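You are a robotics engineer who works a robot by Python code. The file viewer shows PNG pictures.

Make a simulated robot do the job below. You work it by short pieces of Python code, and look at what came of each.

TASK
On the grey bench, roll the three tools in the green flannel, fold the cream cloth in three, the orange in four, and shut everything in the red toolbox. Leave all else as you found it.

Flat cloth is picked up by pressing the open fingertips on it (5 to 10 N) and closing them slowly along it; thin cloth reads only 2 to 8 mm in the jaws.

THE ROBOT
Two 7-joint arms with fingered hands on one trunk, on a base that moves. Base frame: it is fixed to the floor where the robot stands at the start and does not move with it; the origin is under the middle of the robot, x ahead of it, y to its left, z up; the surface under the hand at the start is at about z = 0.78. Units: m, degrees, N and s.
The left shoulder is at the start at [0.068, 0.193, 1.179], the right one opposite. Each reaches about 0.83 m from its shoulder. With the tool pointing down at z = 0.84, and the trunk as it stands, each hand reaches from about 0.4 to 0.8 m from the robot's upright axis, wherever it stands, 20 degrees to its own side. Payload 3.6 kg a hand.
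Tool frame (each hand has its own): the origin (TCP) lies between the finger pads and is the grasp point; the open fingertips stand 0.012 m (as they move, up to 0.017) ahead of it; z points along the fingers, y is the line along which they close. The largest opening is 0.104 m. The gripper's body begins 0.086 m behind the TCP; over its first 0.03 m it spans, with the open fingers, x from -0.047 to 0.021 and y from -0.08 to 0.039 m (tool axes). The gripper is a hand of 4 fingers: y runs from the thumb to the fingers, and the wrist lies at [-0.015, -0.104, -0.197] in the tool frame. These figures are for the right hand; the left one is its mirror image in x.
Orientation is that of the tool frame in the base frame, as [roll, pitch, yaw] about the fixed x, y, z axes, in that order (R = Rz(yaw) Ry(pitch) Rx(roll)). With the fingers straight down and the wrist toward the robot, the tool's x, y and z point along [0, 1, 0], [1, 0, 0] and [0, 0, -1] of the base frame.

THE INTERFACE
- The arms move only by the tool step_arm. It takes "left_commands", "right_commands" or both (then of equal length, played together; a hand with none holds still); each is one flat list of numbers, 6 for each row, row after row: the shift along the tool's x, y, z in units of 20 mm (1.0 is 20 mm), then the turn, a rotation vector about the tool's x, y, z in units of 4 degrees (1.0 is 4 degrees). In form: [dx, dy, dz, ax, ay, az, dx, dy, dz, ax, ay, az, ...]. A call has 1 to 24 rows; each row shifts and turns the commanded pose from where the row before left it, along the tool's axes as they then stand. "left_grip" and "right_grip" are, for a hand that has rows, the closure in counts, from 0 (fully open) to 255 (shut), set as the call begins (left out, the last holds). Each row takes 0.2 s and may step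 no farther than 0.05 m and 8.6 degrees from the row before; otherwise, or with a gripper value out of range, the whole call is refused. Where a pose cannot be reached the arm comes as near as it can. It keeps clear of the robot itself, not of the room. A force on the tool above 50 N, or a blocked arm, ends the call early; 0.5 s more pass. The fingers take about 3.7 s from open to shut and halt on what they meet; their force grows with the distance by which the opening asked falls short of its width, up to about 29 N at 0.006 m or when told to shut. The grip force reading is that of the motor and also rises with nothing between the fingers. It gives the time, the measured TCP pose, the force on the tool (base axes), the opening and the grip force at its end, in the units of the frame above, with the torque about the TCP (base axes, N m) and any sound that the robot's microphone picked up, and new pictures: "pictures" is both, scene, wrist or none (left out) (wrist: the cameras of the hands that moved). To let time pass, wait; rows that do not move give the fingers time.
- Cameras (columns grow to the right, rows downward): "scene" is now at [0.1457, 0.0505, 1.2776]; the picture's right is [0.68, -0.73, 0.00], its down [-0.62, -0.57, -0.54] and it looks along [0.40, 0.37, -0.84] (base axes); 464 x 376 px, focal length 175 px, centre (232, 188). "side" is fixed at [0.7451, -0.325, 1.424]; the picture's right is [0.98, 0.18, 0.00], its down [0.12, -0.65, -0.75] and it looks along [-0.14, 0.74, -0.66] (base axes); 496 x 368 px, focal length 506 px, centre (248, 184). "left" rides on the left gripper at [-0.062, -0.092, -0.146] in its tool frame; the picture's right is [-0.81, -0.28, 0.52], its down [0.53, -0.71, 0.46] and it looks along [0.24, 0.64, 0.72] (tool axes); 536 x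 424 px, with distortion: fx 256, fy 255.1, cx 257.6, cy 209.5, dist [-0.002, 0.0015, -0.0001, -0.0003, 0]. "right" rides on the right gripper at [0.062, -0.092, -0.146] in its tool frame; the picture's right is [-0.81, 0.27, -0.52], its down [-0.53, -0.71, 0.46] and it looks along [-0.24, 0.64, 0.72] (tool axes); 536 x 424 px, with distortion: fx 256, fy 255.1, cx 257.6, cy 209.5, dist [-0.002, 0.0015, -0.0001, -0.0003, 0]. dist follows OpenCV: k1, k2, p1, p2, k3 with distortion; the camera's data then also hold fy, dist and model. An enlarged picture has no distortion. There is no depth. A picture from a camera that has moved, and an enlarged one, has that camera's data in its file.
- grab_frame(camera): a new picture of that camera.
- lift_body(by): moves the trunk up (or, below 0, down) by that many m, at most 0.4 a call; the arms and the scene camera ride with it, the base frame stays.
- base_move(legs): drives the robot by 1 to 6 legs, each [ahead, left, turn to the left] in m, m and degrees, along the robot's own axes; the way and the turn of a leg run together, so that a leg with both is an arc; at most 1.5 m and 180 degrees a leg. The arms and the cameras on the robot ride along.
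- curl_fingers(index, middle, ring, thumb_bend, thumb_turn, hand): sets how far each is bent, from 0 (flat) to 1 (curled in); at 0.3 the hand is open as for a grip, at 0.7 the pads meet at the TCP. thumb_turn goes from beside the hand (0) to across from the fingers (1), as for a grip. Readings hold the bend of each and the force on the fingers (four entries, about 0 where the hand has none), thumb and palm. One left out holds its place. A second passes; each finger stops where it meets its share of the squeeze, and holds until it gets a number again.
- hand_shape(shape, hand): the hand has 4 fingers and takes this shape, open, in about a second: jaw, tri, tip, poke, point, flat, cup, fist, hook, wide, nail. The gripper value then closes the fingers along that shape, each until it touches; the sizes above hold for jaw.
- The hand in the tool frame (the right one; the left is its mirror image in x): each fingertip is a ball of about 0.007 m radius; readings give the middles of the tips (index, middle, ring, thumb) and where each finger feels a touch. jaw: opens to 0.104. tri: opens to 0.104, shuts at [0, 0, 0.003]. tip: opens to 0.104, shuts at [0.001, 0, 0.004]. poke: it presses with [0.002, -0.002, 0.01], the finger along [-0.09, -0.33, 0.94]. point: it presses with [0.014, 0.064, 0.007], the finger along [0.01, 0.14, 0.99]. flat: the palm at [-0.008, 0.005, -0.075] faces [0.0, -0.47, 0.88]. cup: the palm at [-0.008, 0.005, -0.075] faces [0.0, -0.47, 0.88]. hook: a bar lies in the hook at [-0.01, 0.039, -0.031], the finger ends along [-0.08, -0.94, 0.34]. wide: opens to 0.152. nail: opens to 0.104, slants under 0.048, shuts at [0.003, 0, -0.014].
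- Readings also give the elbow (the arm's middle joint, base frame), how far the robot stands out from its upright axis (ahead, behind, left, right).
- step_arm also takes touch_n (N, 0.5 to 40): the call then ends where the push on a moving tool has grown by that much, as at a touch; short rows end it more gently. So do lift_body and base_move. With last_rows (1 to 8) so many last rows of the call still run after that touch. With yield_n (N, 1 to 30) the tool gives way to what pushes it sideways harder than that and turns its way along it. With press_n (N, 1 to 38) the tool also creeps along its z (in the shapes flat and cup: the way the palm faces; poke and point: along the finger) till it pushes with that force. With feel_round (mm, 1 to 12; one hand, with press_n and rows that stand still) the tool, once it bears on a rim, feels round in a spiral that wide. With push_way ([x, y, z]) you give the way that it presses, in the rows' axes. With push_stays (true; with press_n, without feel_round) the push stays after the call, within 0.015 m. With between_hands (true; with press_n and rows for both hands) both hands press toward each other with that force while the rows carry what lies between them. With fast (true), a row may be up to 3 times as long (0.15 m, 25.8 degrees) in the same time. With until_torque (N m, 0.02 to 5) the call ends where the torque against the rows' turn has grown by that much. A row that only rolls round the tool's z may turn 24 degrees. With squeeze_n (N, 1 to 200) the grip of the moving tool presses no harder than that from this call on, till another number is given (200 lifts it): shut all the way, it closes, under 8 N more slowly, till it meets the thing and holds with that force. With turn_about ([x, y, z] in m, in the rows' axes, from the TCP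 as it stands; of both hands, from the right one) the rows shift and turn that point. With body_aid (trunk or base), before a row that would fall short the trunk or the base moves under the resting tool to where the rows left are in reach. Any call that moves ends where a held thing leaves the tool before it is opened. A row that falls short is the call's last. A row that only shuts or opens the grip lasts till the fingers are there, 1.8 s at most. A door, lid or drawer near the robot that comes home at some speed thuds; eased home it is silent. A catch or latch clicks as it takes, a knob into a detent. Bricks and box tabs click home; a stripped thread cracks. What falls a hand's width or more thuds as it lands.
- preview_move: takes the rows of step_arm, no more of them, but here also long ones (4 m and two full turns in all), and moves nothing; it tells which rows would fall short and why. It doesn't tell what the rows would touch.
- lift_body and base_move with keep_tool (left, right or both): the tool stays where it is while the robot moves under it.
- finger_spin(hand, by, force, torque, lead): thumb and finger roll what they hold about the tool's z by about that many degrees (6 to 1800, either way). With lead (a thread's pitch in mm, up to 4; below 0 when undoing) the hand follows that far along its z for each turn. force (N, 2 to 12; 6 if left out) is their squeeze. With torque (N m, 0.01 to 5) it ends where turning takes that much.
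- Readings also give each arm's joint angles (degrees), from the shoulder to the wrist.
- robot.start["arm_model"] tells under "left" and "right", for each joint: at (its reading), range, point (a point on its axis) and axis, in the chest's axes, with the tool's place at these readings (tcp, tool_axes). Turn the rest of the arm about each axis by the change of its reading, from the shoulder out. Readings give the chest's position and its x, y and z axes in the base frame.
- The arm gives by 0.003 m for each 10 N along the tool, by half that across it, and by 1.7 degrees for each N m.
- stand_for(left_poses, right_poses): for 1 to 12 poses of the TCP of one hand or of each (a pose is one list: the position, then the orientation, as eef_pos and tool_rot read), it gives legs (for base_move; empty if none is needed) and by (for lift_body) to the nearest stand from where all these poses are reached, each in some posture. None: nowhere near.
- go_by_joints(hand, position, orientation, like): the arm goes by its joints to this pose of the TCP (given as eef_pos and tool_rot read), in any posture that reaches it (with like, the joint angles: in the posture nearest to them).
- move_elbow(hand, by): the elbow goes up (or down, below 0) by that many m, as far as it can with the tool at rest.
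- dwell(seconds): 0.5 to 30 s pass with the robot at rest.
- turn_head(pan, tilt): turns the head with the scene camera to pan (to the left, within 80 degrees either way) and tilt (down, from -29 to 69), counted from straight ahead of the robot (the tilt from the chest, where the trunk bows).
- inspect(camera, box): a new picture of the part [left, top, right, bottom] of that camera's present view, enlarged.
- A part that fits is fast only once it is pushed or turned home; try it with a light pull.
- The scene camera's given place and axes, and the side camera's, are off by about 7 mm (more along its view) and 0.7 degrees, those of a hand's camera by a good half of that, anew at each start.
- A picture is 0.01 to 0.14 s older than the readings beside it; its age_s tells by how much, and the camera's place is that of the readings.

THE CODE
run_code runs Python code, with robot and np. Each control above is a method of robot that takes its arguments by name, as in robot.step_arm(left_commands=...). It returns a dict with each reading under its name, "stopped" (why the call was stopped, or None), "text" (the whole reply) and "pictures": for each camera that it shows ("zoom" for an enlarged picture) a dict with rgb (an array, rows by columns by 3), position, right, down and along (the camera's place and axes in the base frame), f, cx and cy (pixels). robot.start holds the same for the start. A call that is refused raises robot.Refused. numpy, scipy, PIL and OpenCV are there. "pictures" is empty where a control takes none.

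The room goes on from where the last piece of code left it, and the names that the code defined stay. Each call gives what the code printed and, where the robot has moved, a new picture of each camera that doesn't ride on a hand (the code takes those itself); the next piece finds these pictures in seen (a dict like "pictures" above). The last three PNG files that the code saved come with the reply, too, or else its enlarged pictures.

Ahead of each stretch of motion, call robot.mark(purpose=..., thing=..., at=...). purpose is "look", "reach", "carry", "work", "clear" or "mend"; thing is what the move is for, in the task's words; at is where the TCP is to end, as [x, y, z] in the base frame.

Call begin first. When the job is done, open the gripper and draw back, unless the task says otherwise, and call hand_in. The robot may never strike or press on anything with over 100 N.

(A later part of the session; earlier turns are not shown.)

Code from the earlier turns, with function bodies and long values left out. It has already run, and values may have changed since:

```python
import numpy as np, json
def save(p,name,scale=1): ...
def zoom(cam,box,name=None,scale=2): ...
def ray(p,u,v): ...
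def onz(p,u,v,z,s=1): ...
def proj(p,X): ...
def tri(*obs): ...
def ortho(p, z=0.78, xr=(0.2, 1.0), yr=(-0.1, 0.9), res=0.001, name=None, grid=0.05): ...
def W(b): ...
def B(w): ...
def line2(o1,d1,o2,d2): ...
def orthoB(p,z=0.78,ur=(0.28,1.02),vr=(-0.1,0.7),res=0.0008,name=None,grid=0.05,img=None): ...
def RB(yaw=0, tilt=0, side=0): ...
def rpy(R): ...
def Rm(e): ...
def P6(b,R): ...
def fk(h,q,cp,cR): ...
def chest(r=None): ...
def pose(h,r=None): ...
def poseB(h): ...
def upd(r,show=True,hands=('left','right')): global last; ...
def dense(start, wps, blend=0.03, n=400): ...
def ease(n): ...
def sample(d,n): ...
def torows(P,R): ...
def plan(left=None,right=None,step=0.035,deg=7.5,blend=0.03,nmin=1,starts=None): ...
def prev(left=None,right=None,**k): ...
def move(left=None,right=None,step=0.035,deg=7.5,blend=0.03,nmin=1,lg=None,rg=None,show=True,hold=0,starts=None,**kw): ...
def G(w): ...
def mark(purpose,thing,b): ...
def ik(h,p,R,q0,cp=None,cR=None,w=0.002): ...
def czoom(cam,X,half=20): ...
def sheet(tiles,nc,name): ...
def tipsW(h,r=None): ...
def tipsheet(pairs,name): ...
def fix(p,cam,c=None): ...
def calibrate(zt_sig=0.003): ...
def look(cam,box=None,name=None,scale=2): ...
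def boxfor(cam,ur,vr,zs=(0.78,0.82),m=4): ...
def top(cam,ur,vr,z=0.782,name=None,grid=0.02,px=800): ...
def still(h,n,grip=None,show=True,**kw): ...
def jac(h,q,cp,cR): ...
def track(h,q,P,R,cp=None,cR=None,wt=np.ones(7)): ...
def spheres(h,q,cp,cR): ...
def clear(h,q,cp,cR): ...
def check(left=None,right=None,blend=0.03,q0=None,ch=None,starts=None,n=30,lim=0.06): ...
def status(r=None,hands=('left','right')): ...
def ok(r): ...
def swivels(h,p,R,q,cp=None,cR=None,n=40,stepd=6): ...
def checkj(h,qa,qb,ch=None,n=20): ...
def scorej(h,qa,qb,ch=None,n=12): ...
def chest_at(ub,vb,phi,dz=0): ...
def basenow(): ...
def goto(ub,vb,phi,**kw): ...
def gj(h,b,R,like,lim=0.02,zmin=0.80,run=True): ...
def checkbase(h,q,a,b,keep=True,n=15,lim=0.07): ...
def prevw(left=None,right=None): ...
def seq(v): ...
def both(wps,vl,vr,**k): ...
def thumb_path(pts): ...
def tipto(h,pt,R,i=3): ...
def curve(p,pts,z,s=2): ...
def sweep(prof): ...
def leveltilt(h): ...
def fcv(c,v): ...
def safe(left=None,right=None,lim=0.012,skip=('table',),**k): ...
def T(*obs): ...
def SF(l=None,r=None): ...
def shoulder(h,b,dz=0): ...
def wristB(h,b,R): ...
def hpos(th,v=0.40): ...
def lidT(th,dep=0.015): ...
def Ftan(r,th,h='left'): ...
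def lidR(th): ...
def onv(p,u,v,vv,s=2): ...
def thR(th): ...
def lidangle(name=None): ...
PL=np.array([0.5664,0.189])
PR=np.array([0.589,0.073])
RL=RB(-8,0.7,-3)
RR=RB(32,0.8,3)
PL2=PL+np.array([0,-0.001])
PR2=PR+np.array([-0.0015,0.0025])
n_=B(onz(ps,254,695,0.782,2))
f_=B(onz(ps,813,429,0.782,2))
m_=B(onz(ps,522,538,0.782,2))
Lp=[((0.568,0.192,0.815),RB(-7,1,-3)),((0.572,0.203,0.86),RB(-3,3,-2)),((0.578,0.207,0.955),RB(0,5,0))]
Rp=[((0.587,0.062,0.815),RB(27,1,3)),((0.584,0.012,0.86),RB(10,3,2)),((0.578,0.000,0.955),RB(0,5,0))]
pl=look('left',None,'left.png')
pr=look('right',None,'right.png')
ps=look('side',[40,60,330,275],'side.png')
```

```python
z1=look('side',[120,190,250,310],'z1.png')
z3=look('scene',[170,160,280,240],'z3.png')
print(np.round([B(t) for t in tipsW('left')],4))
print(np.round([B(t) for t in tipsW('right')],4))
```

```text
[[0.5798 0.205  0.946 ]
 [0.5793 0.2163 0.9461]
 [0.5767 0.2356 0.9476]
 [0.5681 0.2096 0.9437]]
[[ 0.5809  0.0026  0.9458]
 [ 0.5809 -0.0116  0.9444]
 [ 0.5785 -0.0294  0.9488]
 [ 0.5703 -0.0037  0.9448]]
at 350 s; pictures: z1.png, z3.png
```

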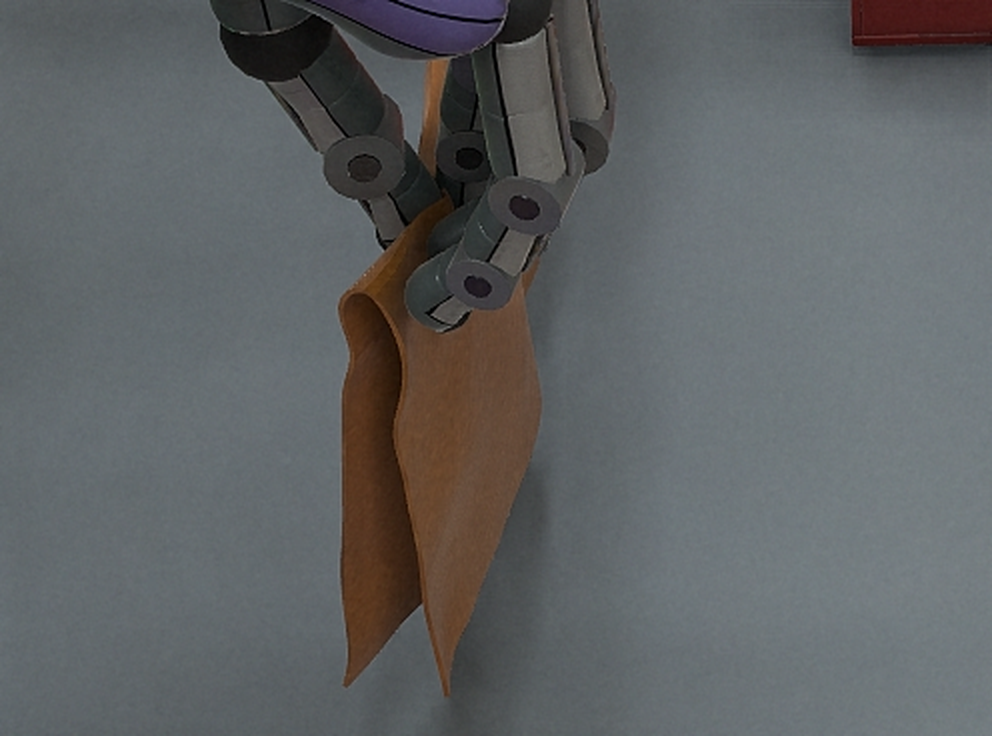

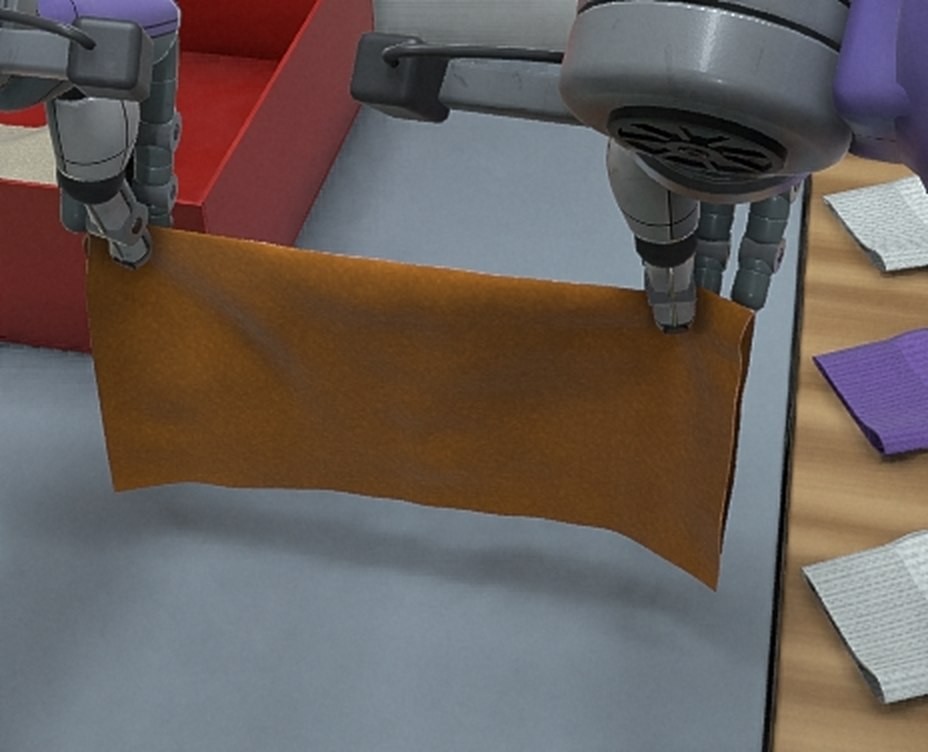

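```python
print('NR',T((z1,346,686),(z3,716,590),(pr,411,697)))
print('NL',T((z3,115,491),(pl,626,691)))
print('crestR',T((z1,355,292),(z3,752,313)))
print('FR on v=-0.025', onv(z1,447,696,-0.025) if True else None)
vL,vR=0.209,0.000
def lay(v,sgn):
    return [((0.590,v,0.945),RB(0,6,0)),((0.575,v,0.915),RB(0,8,0)),((0.535,v,0.868),RB(0,12,0)),((0.49,v,0.825),RB(0,16,0)),((0.452,v,0.802),RB(0,20,0))]
Lp=lay(vL,1); Rp=lay(vR,-1)
_=prev(Lp,Rp)
qe=check(left=Lp,right=Rp)
```

```text
NR (array([ 0.5457, -0.031 ,  0.8204]), [0.0009, 0.001, 0.0018])
NL (array([0.5474, 0.2309, 0.8197]), [0.0001, 0.0001])
crestR (array([ 0.5628, -0.0312,  0.9544]), [0.0004, 0.0004])
FR on v=-0.025 [ 0.5663 -0.025   0.8076]
10 rows: every row is in reach
left fingertips at the last pose, as now bent (base frame): [[0.405, 0.294, 0.799], [0.402, 0.306, 0.8], [0.395, 0.323, 0.801], [0.393, 0.296, 0.795]]
right fingertips at the last pose, as now bent (base frame): [[0.446, 0.095, 0.798], [0.449, 0.08, 0.797], [0.449, 0.063, 0.801], [0.437, 0.087, 0.795]]
left end q [ 20.  36. -13. 121.   7. -50.  32.] elbow [0.018 0.328 0.921] margins [ 86.  54. 125.  23. 134.  29. 140.] {'table': (0.059, 'thumbbase', 30)}
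right end q [  98.   15. -115.  110. -173.   94.  -64.] elbow [ 0.345 -0.276  1.062] margins [53. 38. 32. 34. -9. 21. 77.] {'table': (0.059, 'thumbbase', 30)}
at 350 s; pictures: scene, side
```

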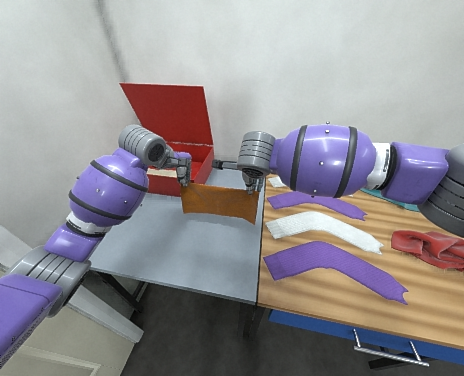

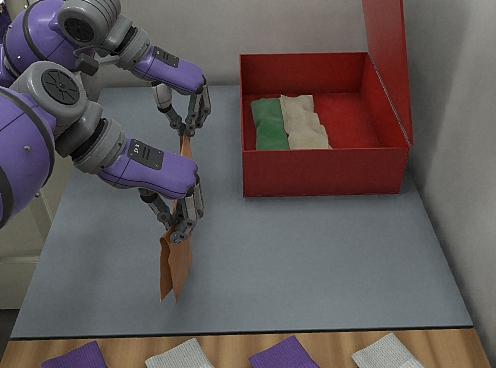

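```python
vL,vR=0.2085,-0.001
def lay1(v,yw):
    return [((0.598,v,0.936),RB(0,6,0)),((0.594,v,0.914),RB(0,8,0)),((0.56,v,0.899),RB(yw*0.5,10,0)),((0.52,v,0.865),RB(yw,12,0))]
mark('work','orange cloth',(0.45,vL,0.802))
r=safe(left=lay1(vL,0),right=lay1(vR,2),step=0.014,blend=0.012)
pl=look('left',None,'left.png'); z1=look('side',[80,170,270,330],'z1.png'); z3=look('scene',[160,170,280,270],'z3.png')
```

```text
13 rows
t 352.7 stopped: None 
  left B [0.5194 0.2095 0.8649] y [ 0.98 -0.    0.21] z [ 0.21  0.01 -0.98] F [-0.6 -1.8  0.4] w 0.0 gf 15.3 ff [0.0, 0.0, 0.0, 0.0, 0.0, 0.0]
      q [44.3, 35.8, -18.0, 113.5, 21.2, -69.6, 26.2] elbow [0.125 0.33  0.938]
  right B [ 0.5196 -0.0009  0.8647] y [0.98 0.04 0.2 ] z [ 0.2   0.01 -0.98] F [-0.2  1.7  0.1] w 0.0 gf 15.2 ff [0.0, 0.0, 0.0, 0.1, 0.1, 0.0]
      q [107.5, 20.2, -105.1, 105.2, -154.1, 79.5, -78.6] elbow [ 0.358 -0.299  1.118]
at 353 s; pictures: scene, side, left.png, z1.png, z3.png
```

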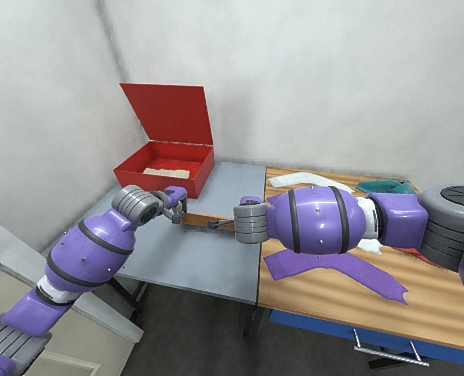

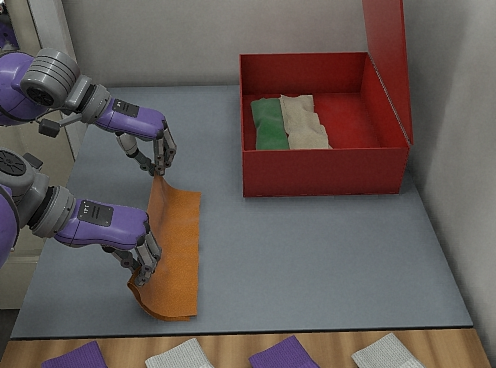

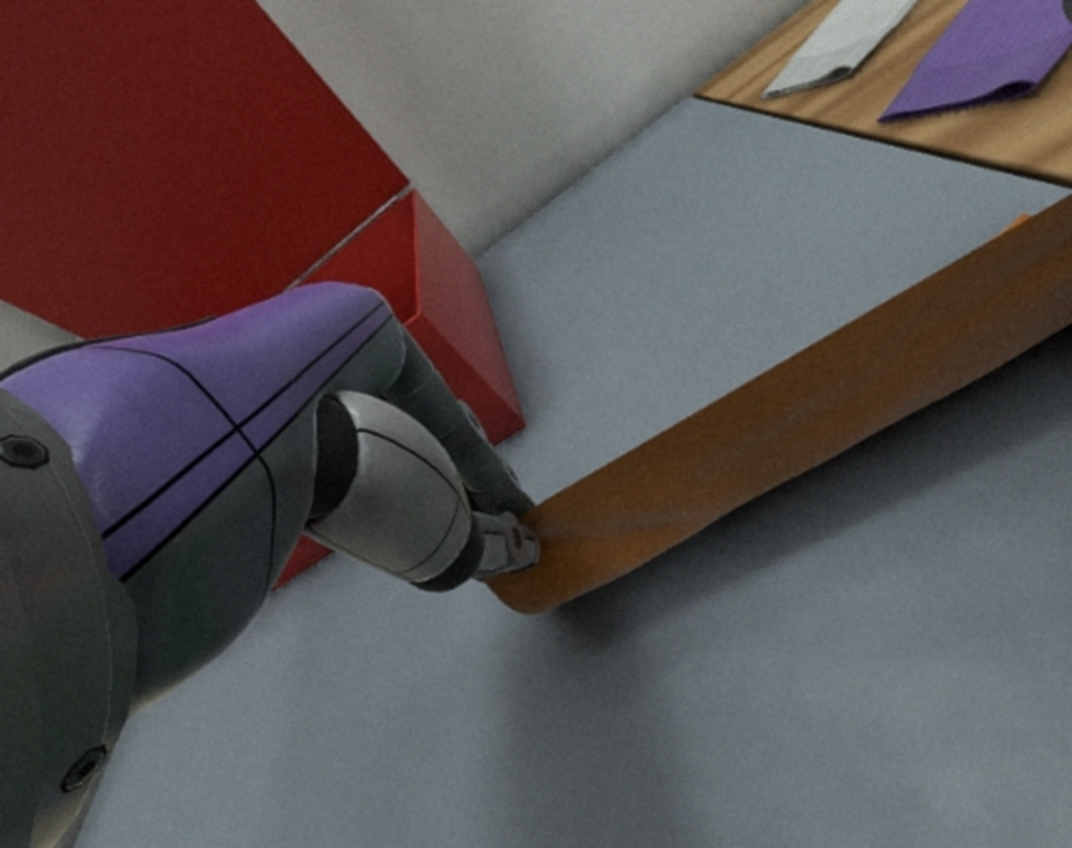

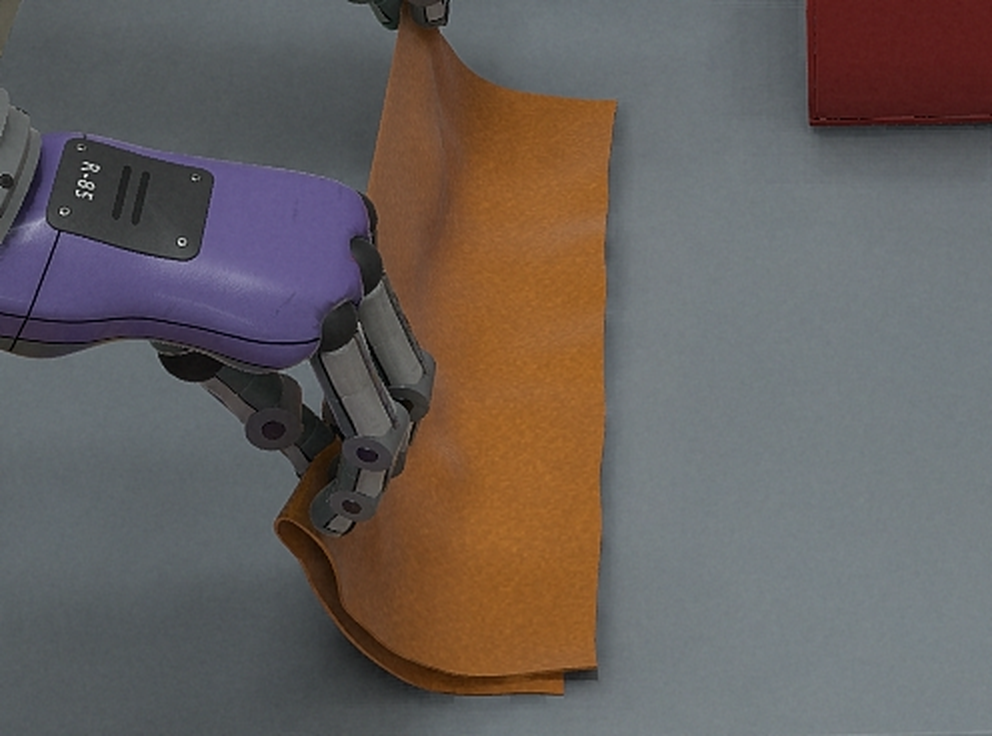

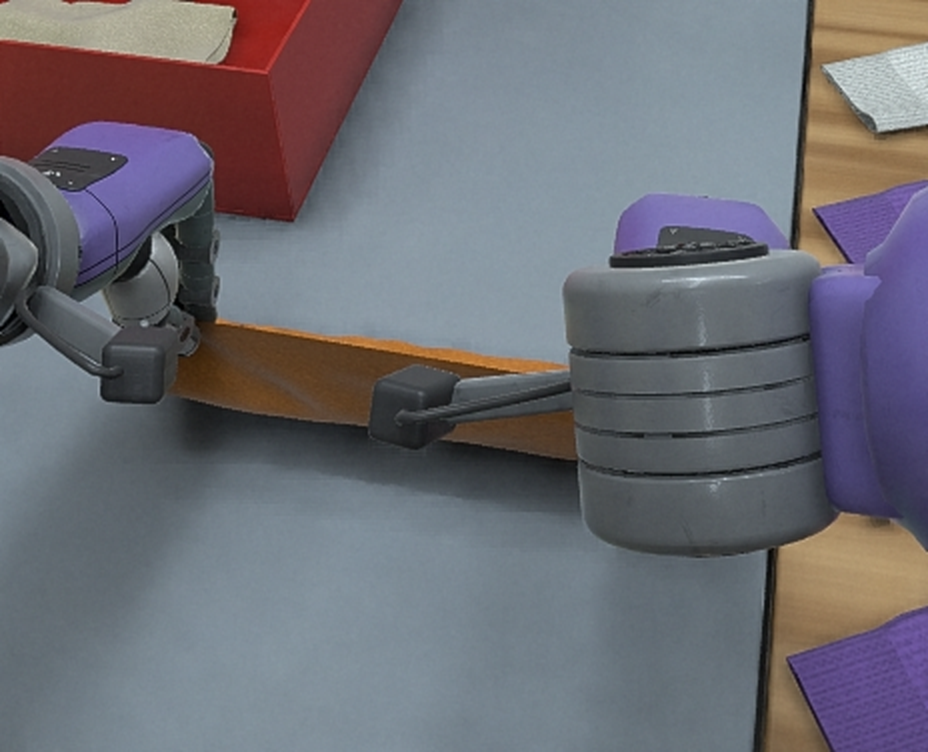

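```python
print(B(onz(z1,597,665,0.785,2)),B(onz(z1,617,101,0.784,2)),B(onz(z1,564,694,0.782,2)))
vL,vR=0.208,0.000
def lay2(v,yw):
    return [((0.478,v,0.825),RB(yw,14,0)),((0.450,v,0.803),RB(yw,15,0))]
r=safe(left=lay2(vL,0),right=lay2(vR,2),step=0.014,blend=0.012)
pl=look('left',None,'left.png'); z1=look('side',[40,170,250,340],'z1.png'); pr=look('right',None,'right.png')
print(np.round([B(t) for t in tipsW('left')],4))
print(np.round([B(t) for t in tipsW('right')],4))
```

```text
[ 0.5937 -0.0289  0.785 ] [0.5864 0.2411 0.784 ] [ 0.5835 -0.0375  0.782 ]
10 rows
t 355.1 stopped: None 
  left B [0.4503 0.2076 0.803 ] y [0.97 0.   0.25] z [ 0.25 -0.   -0.97] F [-0.6  0.   0.3] w 0.0 gf 14.8 ff [0.0, 0.0, 0.1, 0.1, 0.0, 0.0]
      q [24.1, 38.2, -15.0, 120.8, 11.6, -56.8, 31.9] elbow [0.037 0.336 0.928]
  right B [ 0.4507 -0.0004  0.8024] y [0.97 0.03 0.26] z [ 0.26  0.01 -0.97] F [-0.2  0.2 -0.2] w 0.0 gf 15.3 ff [0.0, 0.0, 0.1, 0.0, 0.0, 0.0]
      q [105.3, 14.2, -120.1, 111.0, -163.7, 87.0, -60.1] elbow [ 0.357 -0.27   1.1  ]
[[0.453  0.2055 0.8   ]
 [0.4524 0.2168 0.8   ]
 [0.4496 0.2361 0.8011]
 [0.4419 0.2102 0.7958]]
[[ 0.4534  0.0033  0.7991]
 [ 0.4542 -0.0109  0.7979]
 [ 0.4517 -0.0287  0.8019]
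 [ 0.4434 -0.0034  0.7963]]
at 355 s; pictures: scene, side, left.png, z1.png, right.png
```

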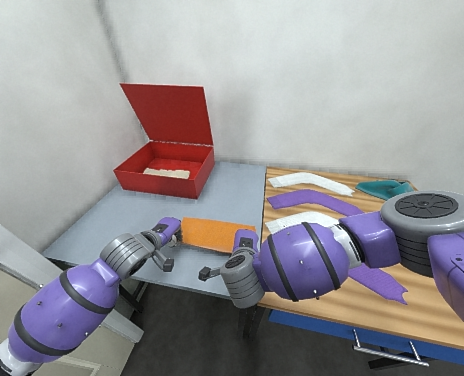

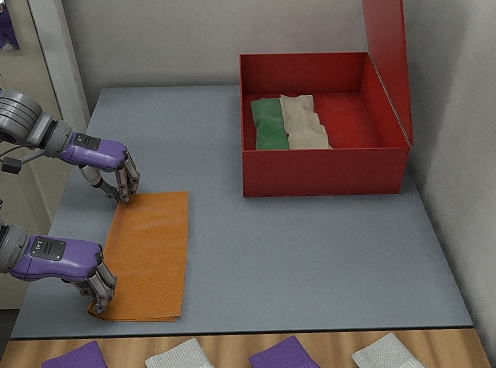

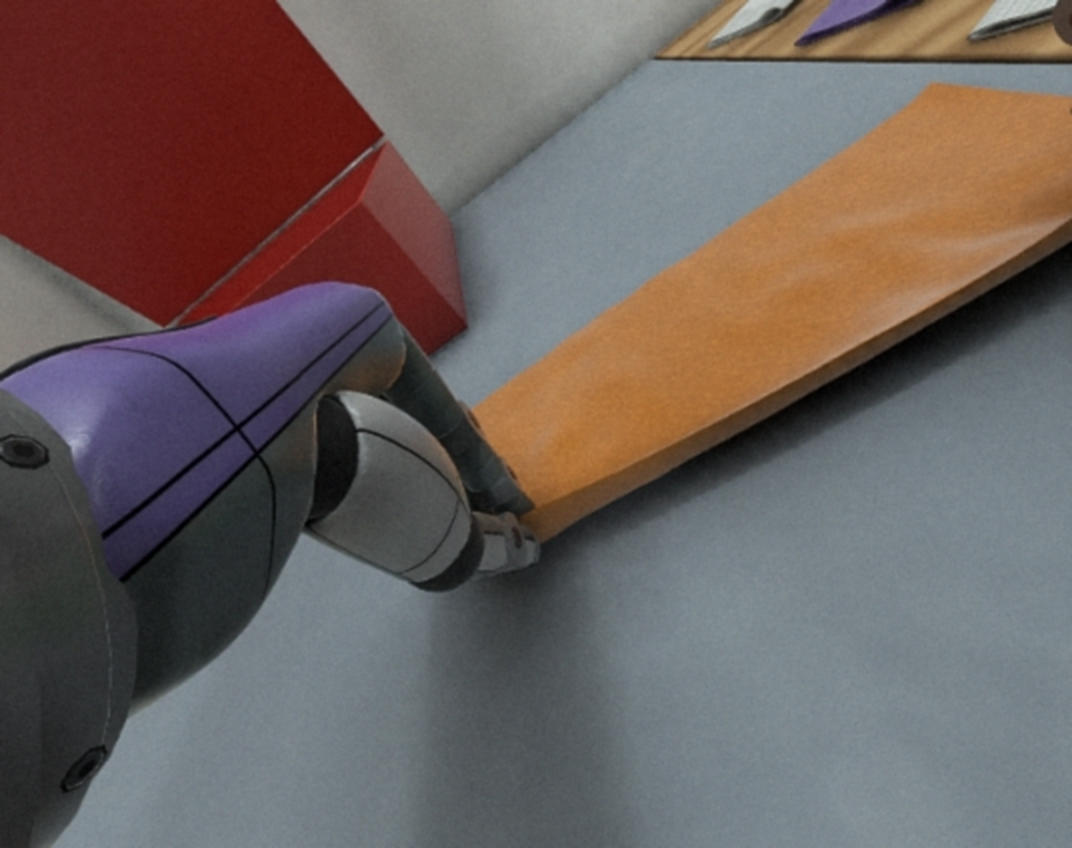

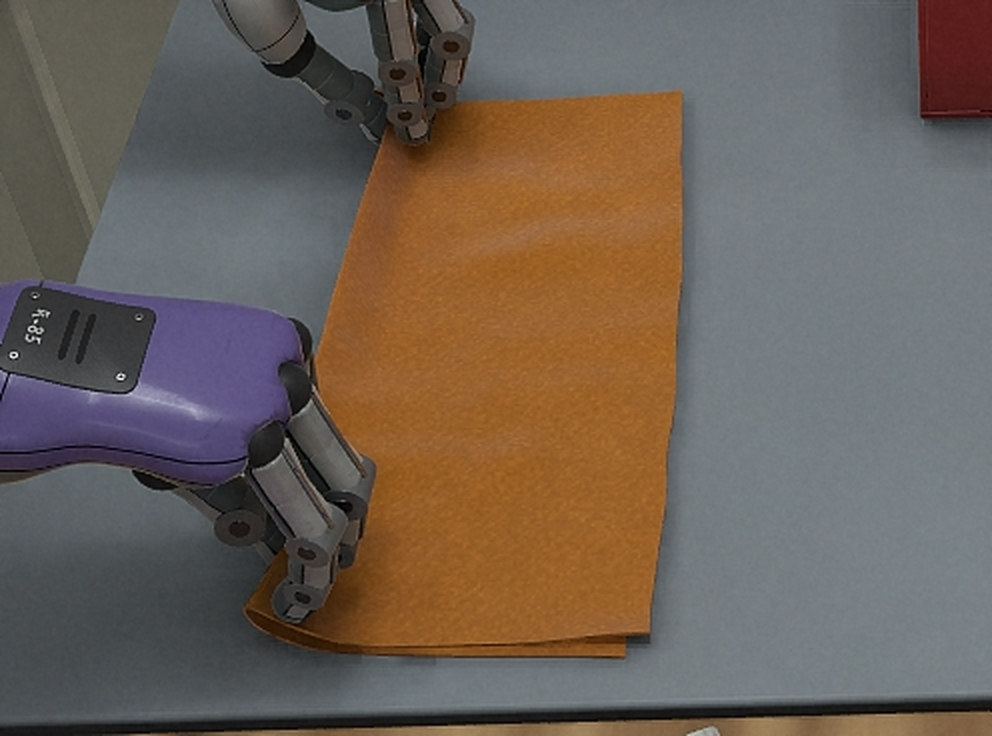

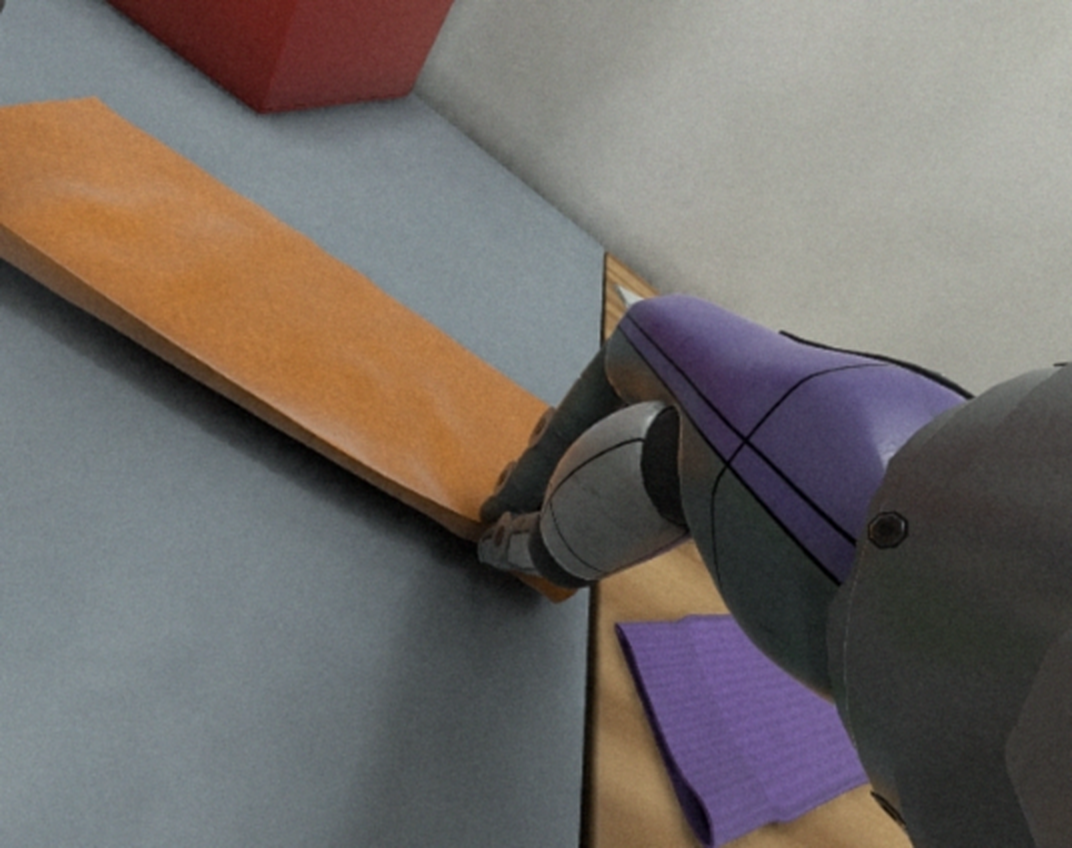

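```python
mark('clear','orange cloth',(0.435,vL,0.805))
r=move(left=[((0.435,vL,0.805),RB(0,15,0))],right=[((0.435,vR,0.805),RB(2,15,0))],nmin=6,lg=G(0.035),rg=G(0.035))
z1=look('side',[40,170,250,340],'z1.png')
PC=np.array([0.499,0.103])
Lp=[((0.432,0.206,0.835),RB(-5,12,0)),((0.47,0.15,0.845),RB(-50,6,-2)),((*PC,0.825),RB(-90,1,-3))]
Rp=[((0.432,-0.004,0.835),RB(2,13,0)),((0.45,-0.06,0.88),RB(0,8,0)),((0.47,-0.14,0.90),RB(-5,5,0))]
_=prev(Lp,Rp)
qe=check(left=Lp,right=Rp)
```

```text
6 rows
t 356.7 stopped: None 
  left B [0.4348 0.208  0.8057] y [0.97 0.   0.26] z [ 0.26  0.   -0.97] F [-0.9 -0.   0.5] w 0.0359 gf 0.1 ff [0.0, 0.0, 0.0, 0.0, 0.1, 0.0]
      q [20.6, 39.1, -13.4, 124.2, 10.6, -56.7, 32.8] elbow [0.021 0.34  0.929]
  right B [0.4348 0.0002 0.8055] y [0.96 0.03 0.27] z [ 0.27  0.01 -0.96] F [-0.4 -0.2 -0.2] w 0.0359 gf 0.0 ff [0.1, 0.0, 0.0, 0.0, 0.0, 0.0]
      q [105.9, 13.3, -121.2, 114.0, -163.8, 90.2, -57.9] elbow [ 0.358 -0.266  1.1  ]
16 rows: every row is in reach
left fingertips at the last pose, as now bent (base frame): [[0.467, 0.174, 0.822], [0.484, 0.178, 0.821], [0.5, 0.181, 0.824], [0.463, 0.225, 0.821]]
right fingertips at the last pose, as now bent (base frame): [[0.514, -0.034, 0.897], [0.516, -0.051, 0.897], [0.518, -0.068, 0.901], [0.464, -0.046, 0.894]]
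left end q [ 76.  30. -44.  72.  86. -84. -67.] elbow [0.249 0.298 1.006] margins [ 87.  53. 103.  18.  78.  31. 105.] {'lever': (0.038, 'upper', 10)}
right end q [ 123.   43. -115.  127. -143.   78.  -74.] elbow [ 0.314 -0.413  1.189] margins [47. 36. 26. 17.  0. 25. 98.] {}
at 357 s; pictures: scene, side, z1.png
```

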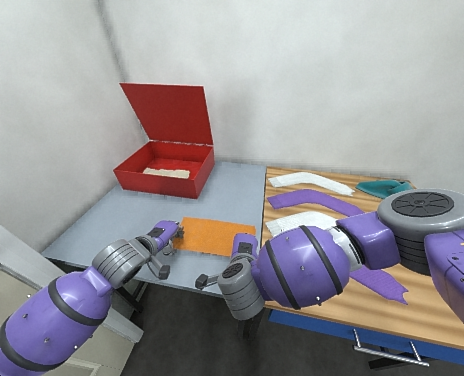

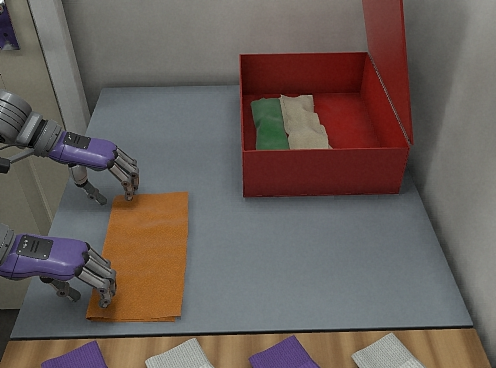

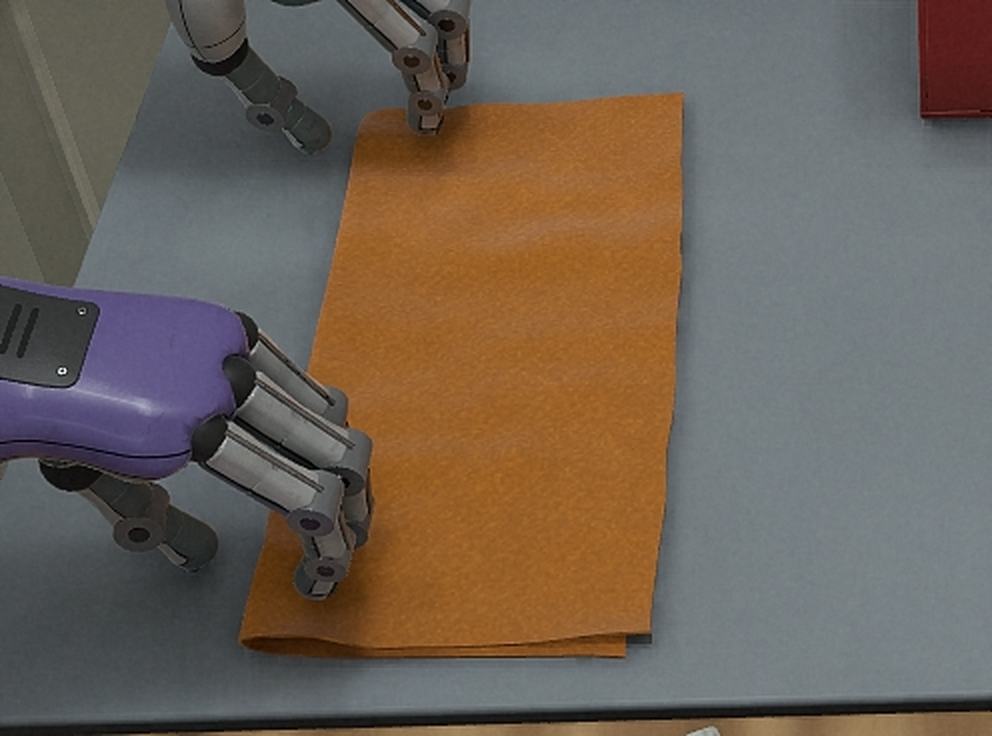

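```python
cs=[B(onz(z1,u,v,z,2)) for u,v,z in [(683,94,0.785),(651,632,0.786),(362,118,0.787),(240,640,0.785),(625,657,0.782)]]
print(np.round(cs,4)); c=np.mean(cs[:4],0); print(c)
PC=np.array([c[0]-0.002,c[1]-0.001])
Lp=[((0.437,0.203,0.833),RB(-3,12,0)),((0.475,0.145,0.842),RB(-45,6,-2)),((*PC,0.822),RB(-90,1,-3))]
Rp=[((0.435,-0.004,0.835),RB(2,13,0)),((0.455,-0.06,0.875),RB(0,8,0)),((0.48,-0.13,0.89),RB(-5,5,0))]
check(left=Lp,right=Rp)
mark('reach','orange cloth',(*PC,0.796))
r=safe(left=Lp,right=Rp,step=0.025,lg=G(0.04),rg=G(0.035))
print(leveltilt('left'));print(np.round([B(t) for t in tipsW('left')],4))
pl=look('left',None,'left.png'); z1=look('side',[40,170,250,340],'z1.png'); z3=look('scene',[160,190,280,290],'z3.png')
```

```text
[[ 0.5619  0.2412  0.785 ]
 [ 0.5703 -0.0315  0.786 ]
 [ 0.4264  0.2271  0.787 ]
 [ 0.4314 -0.0309  0.785 ]
 [ 0.5617 -0.0385  0.782 ]]
[0.4975 0.1015 0.7858]
left end q [ 75.  30. -44.  73.  85. -84. -66.] elbow [0.246 0.298 1.002] margins [ 87.  53. 103.  18.  79.  31. 106.] {'lever': (0.048, 'upper', 10)}
right end q [ 122.   40. -116.  124. -144.   77.  -73.] elbow [ 0.322 -0.401  1.184] margins [48. 36. 26. 20.  0. 25. 99.] {}
16 rows
t 360.2 stopped: None 
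  left B [0.4957 0.0998 0.8224] y [-0.   -1.    0.02] z [-0.05 -0.02 -1.  ] F [-0.5 -0.1  0.4] w 0.0394 gf 0.0 ff [0.0, 0.1, 0.0, 0.1, 0.0, 0.0]
      q [74.7, 29.5, -43.7, 73.4, 85.0, -84.0, -66.5] elbow [0.246 0.298 1.002]
  right B [ 0.4808 -0.1306  0.8887] y [ 0.99 -0.08  0.09] z [ 0.09 -0.01 -1.  ] F [-0.5  0.  -0.3] w 0.0359 gf 0.1 ff [0.0, 0.1, 0.1, 0.1, 0.0, 0.1]
      q [121.1, 40.5, -115.1, 123.9, -144.0, 76.9, -74.1] elbow [ 0.321 -0.403  1.181]
0.3113901060493604
[[0.4894 0.0725 0.8195]
 [0.5063 0.0729 0.8181]
 [0.5234 0.0725 0.8212]
 [0.4956 0.1281 0.8185]]
at 360 s; pictures: scene, side, left.png, z1.png, z3.png
```

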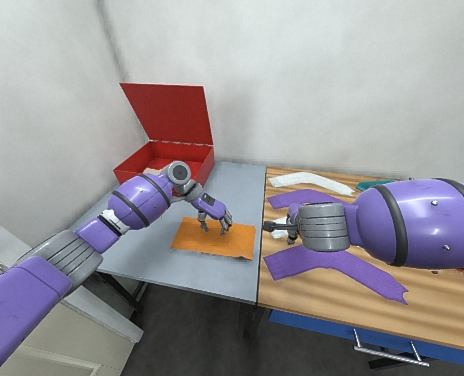

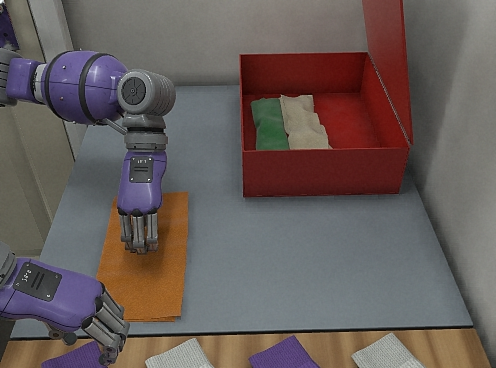

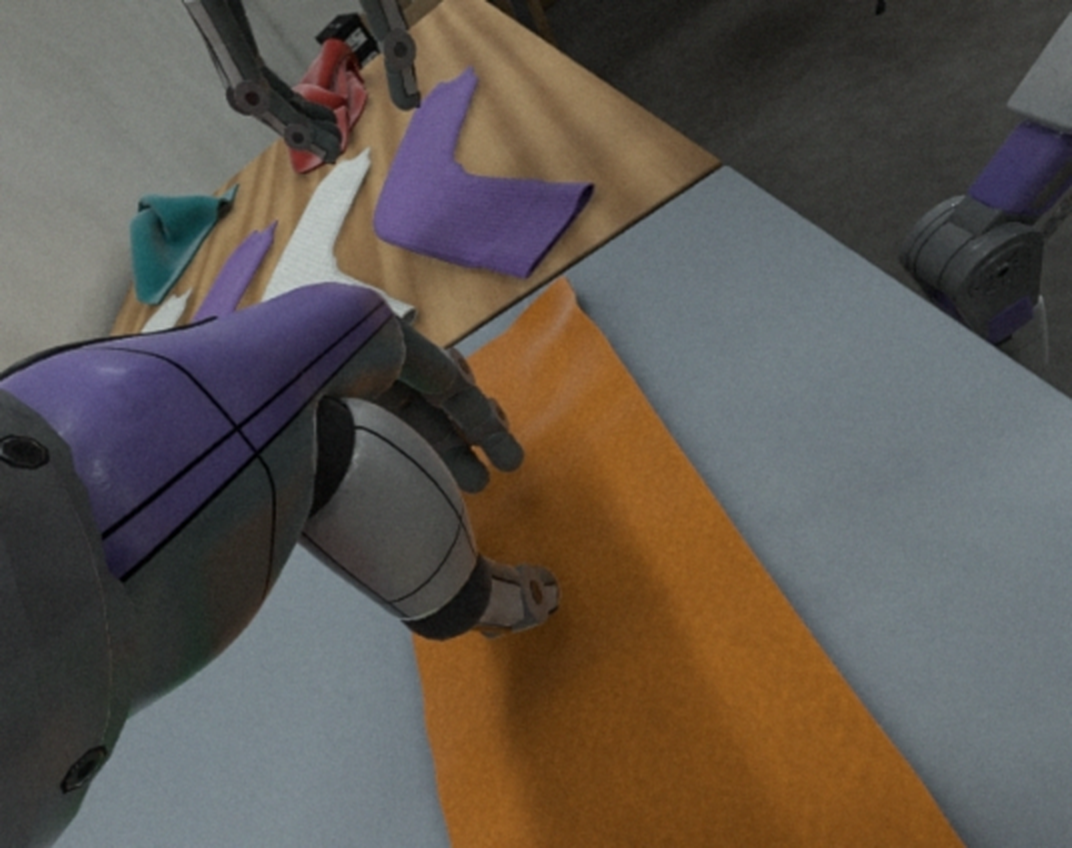

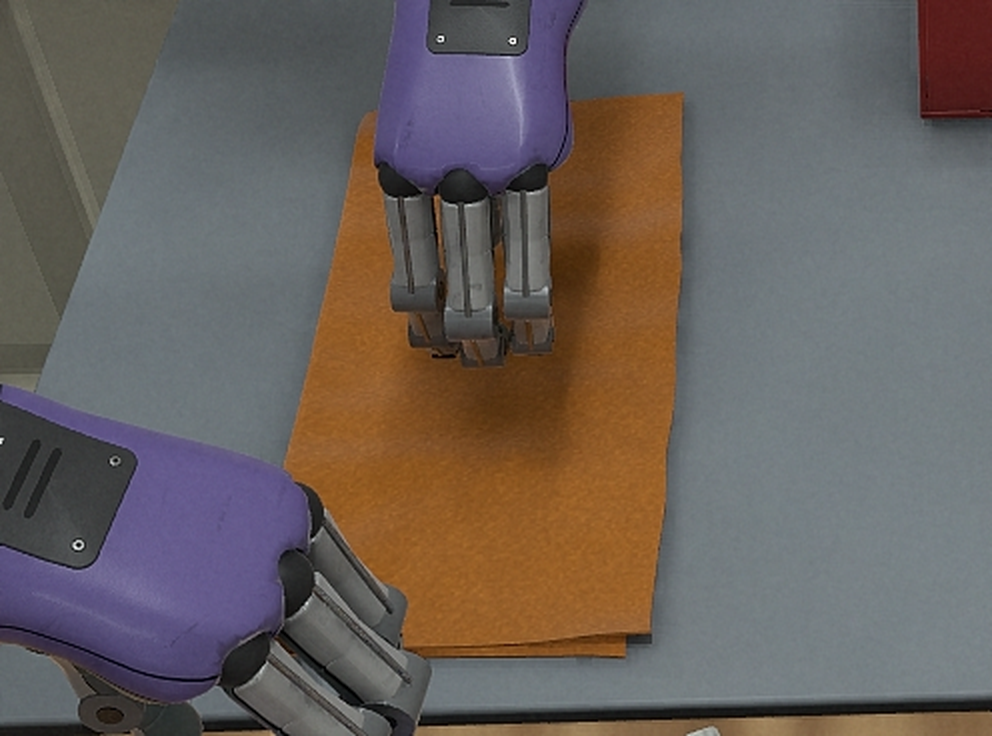

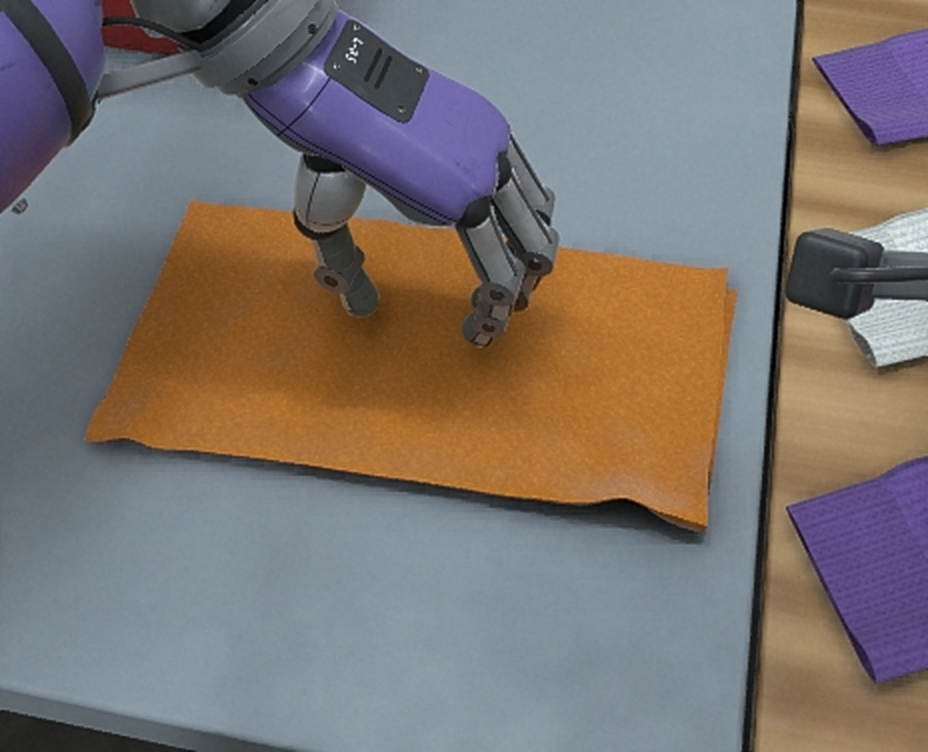

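```python
RL=RB(-89,0.5,-3)
r=move(left=[((0.495,0.1005,0.7958),RL)],step=0.009)
r=still('left',4,press_n=8)
r=still('left',8,grip=255,press_n=9,squeeze_n=15)
pl=look('left',None,'left.png'); z1=look('side',[40,170,250,340],'z1.png'); z3=look('scene',[160,190,280,290],'z3.png')
```

```text
4 rows
t 361.5 stopped: None 
  left B [0.4946 0.101  0.7949] y [ 0.02 -1.    0.01] z [-0.05 -0.01 -1.  ] F [-0.6 -0.3  0.6] w 0.0394 gf 0.1 ff [0.0, 0.0, 0.0, 0.0, 0.1, 0.1]
      q [72.8, 28.7, -44.2, 70.9, 83.5, -81.5, -68.3] elbow [0.241 0.294 0.993]
t 362.5 stopped: None 
  left B [0.4949 0.1007 0.7936] y [ 0.01 -1.    0.01] z [-0.05 -0.01 -1.  ] F [-0.7 -0.2  9. ] w 0.0402 gf 0.1 ff [0.0, 0.0, 0.0, 0.0, 0.1, 0.1]
      q [72.7, 28.6, -44.2, 70.8, 83.2, -81.3, -68.5] elbow [0.241 0.293 0.992]
t 366.3 stopped: None 
  left B [0.4952 0.1004 0.7942] y [ 0.02 -1.    0.01] z [-0.05 -0.01 -1.  ] F [ 0.6 -0.   8.9] w 0.0 gf 15.3 ff [0.0, 0.0, 0.1, 0.0, 0.0, 0.0]
      q [72.6, 28.6, -44.1, 70.8, 83.4, -81.2, -68.7] elbow [0.241 0.293 0.992]
at 366 s; pictures: scene, side, left.png, z1.png, z3.png
```

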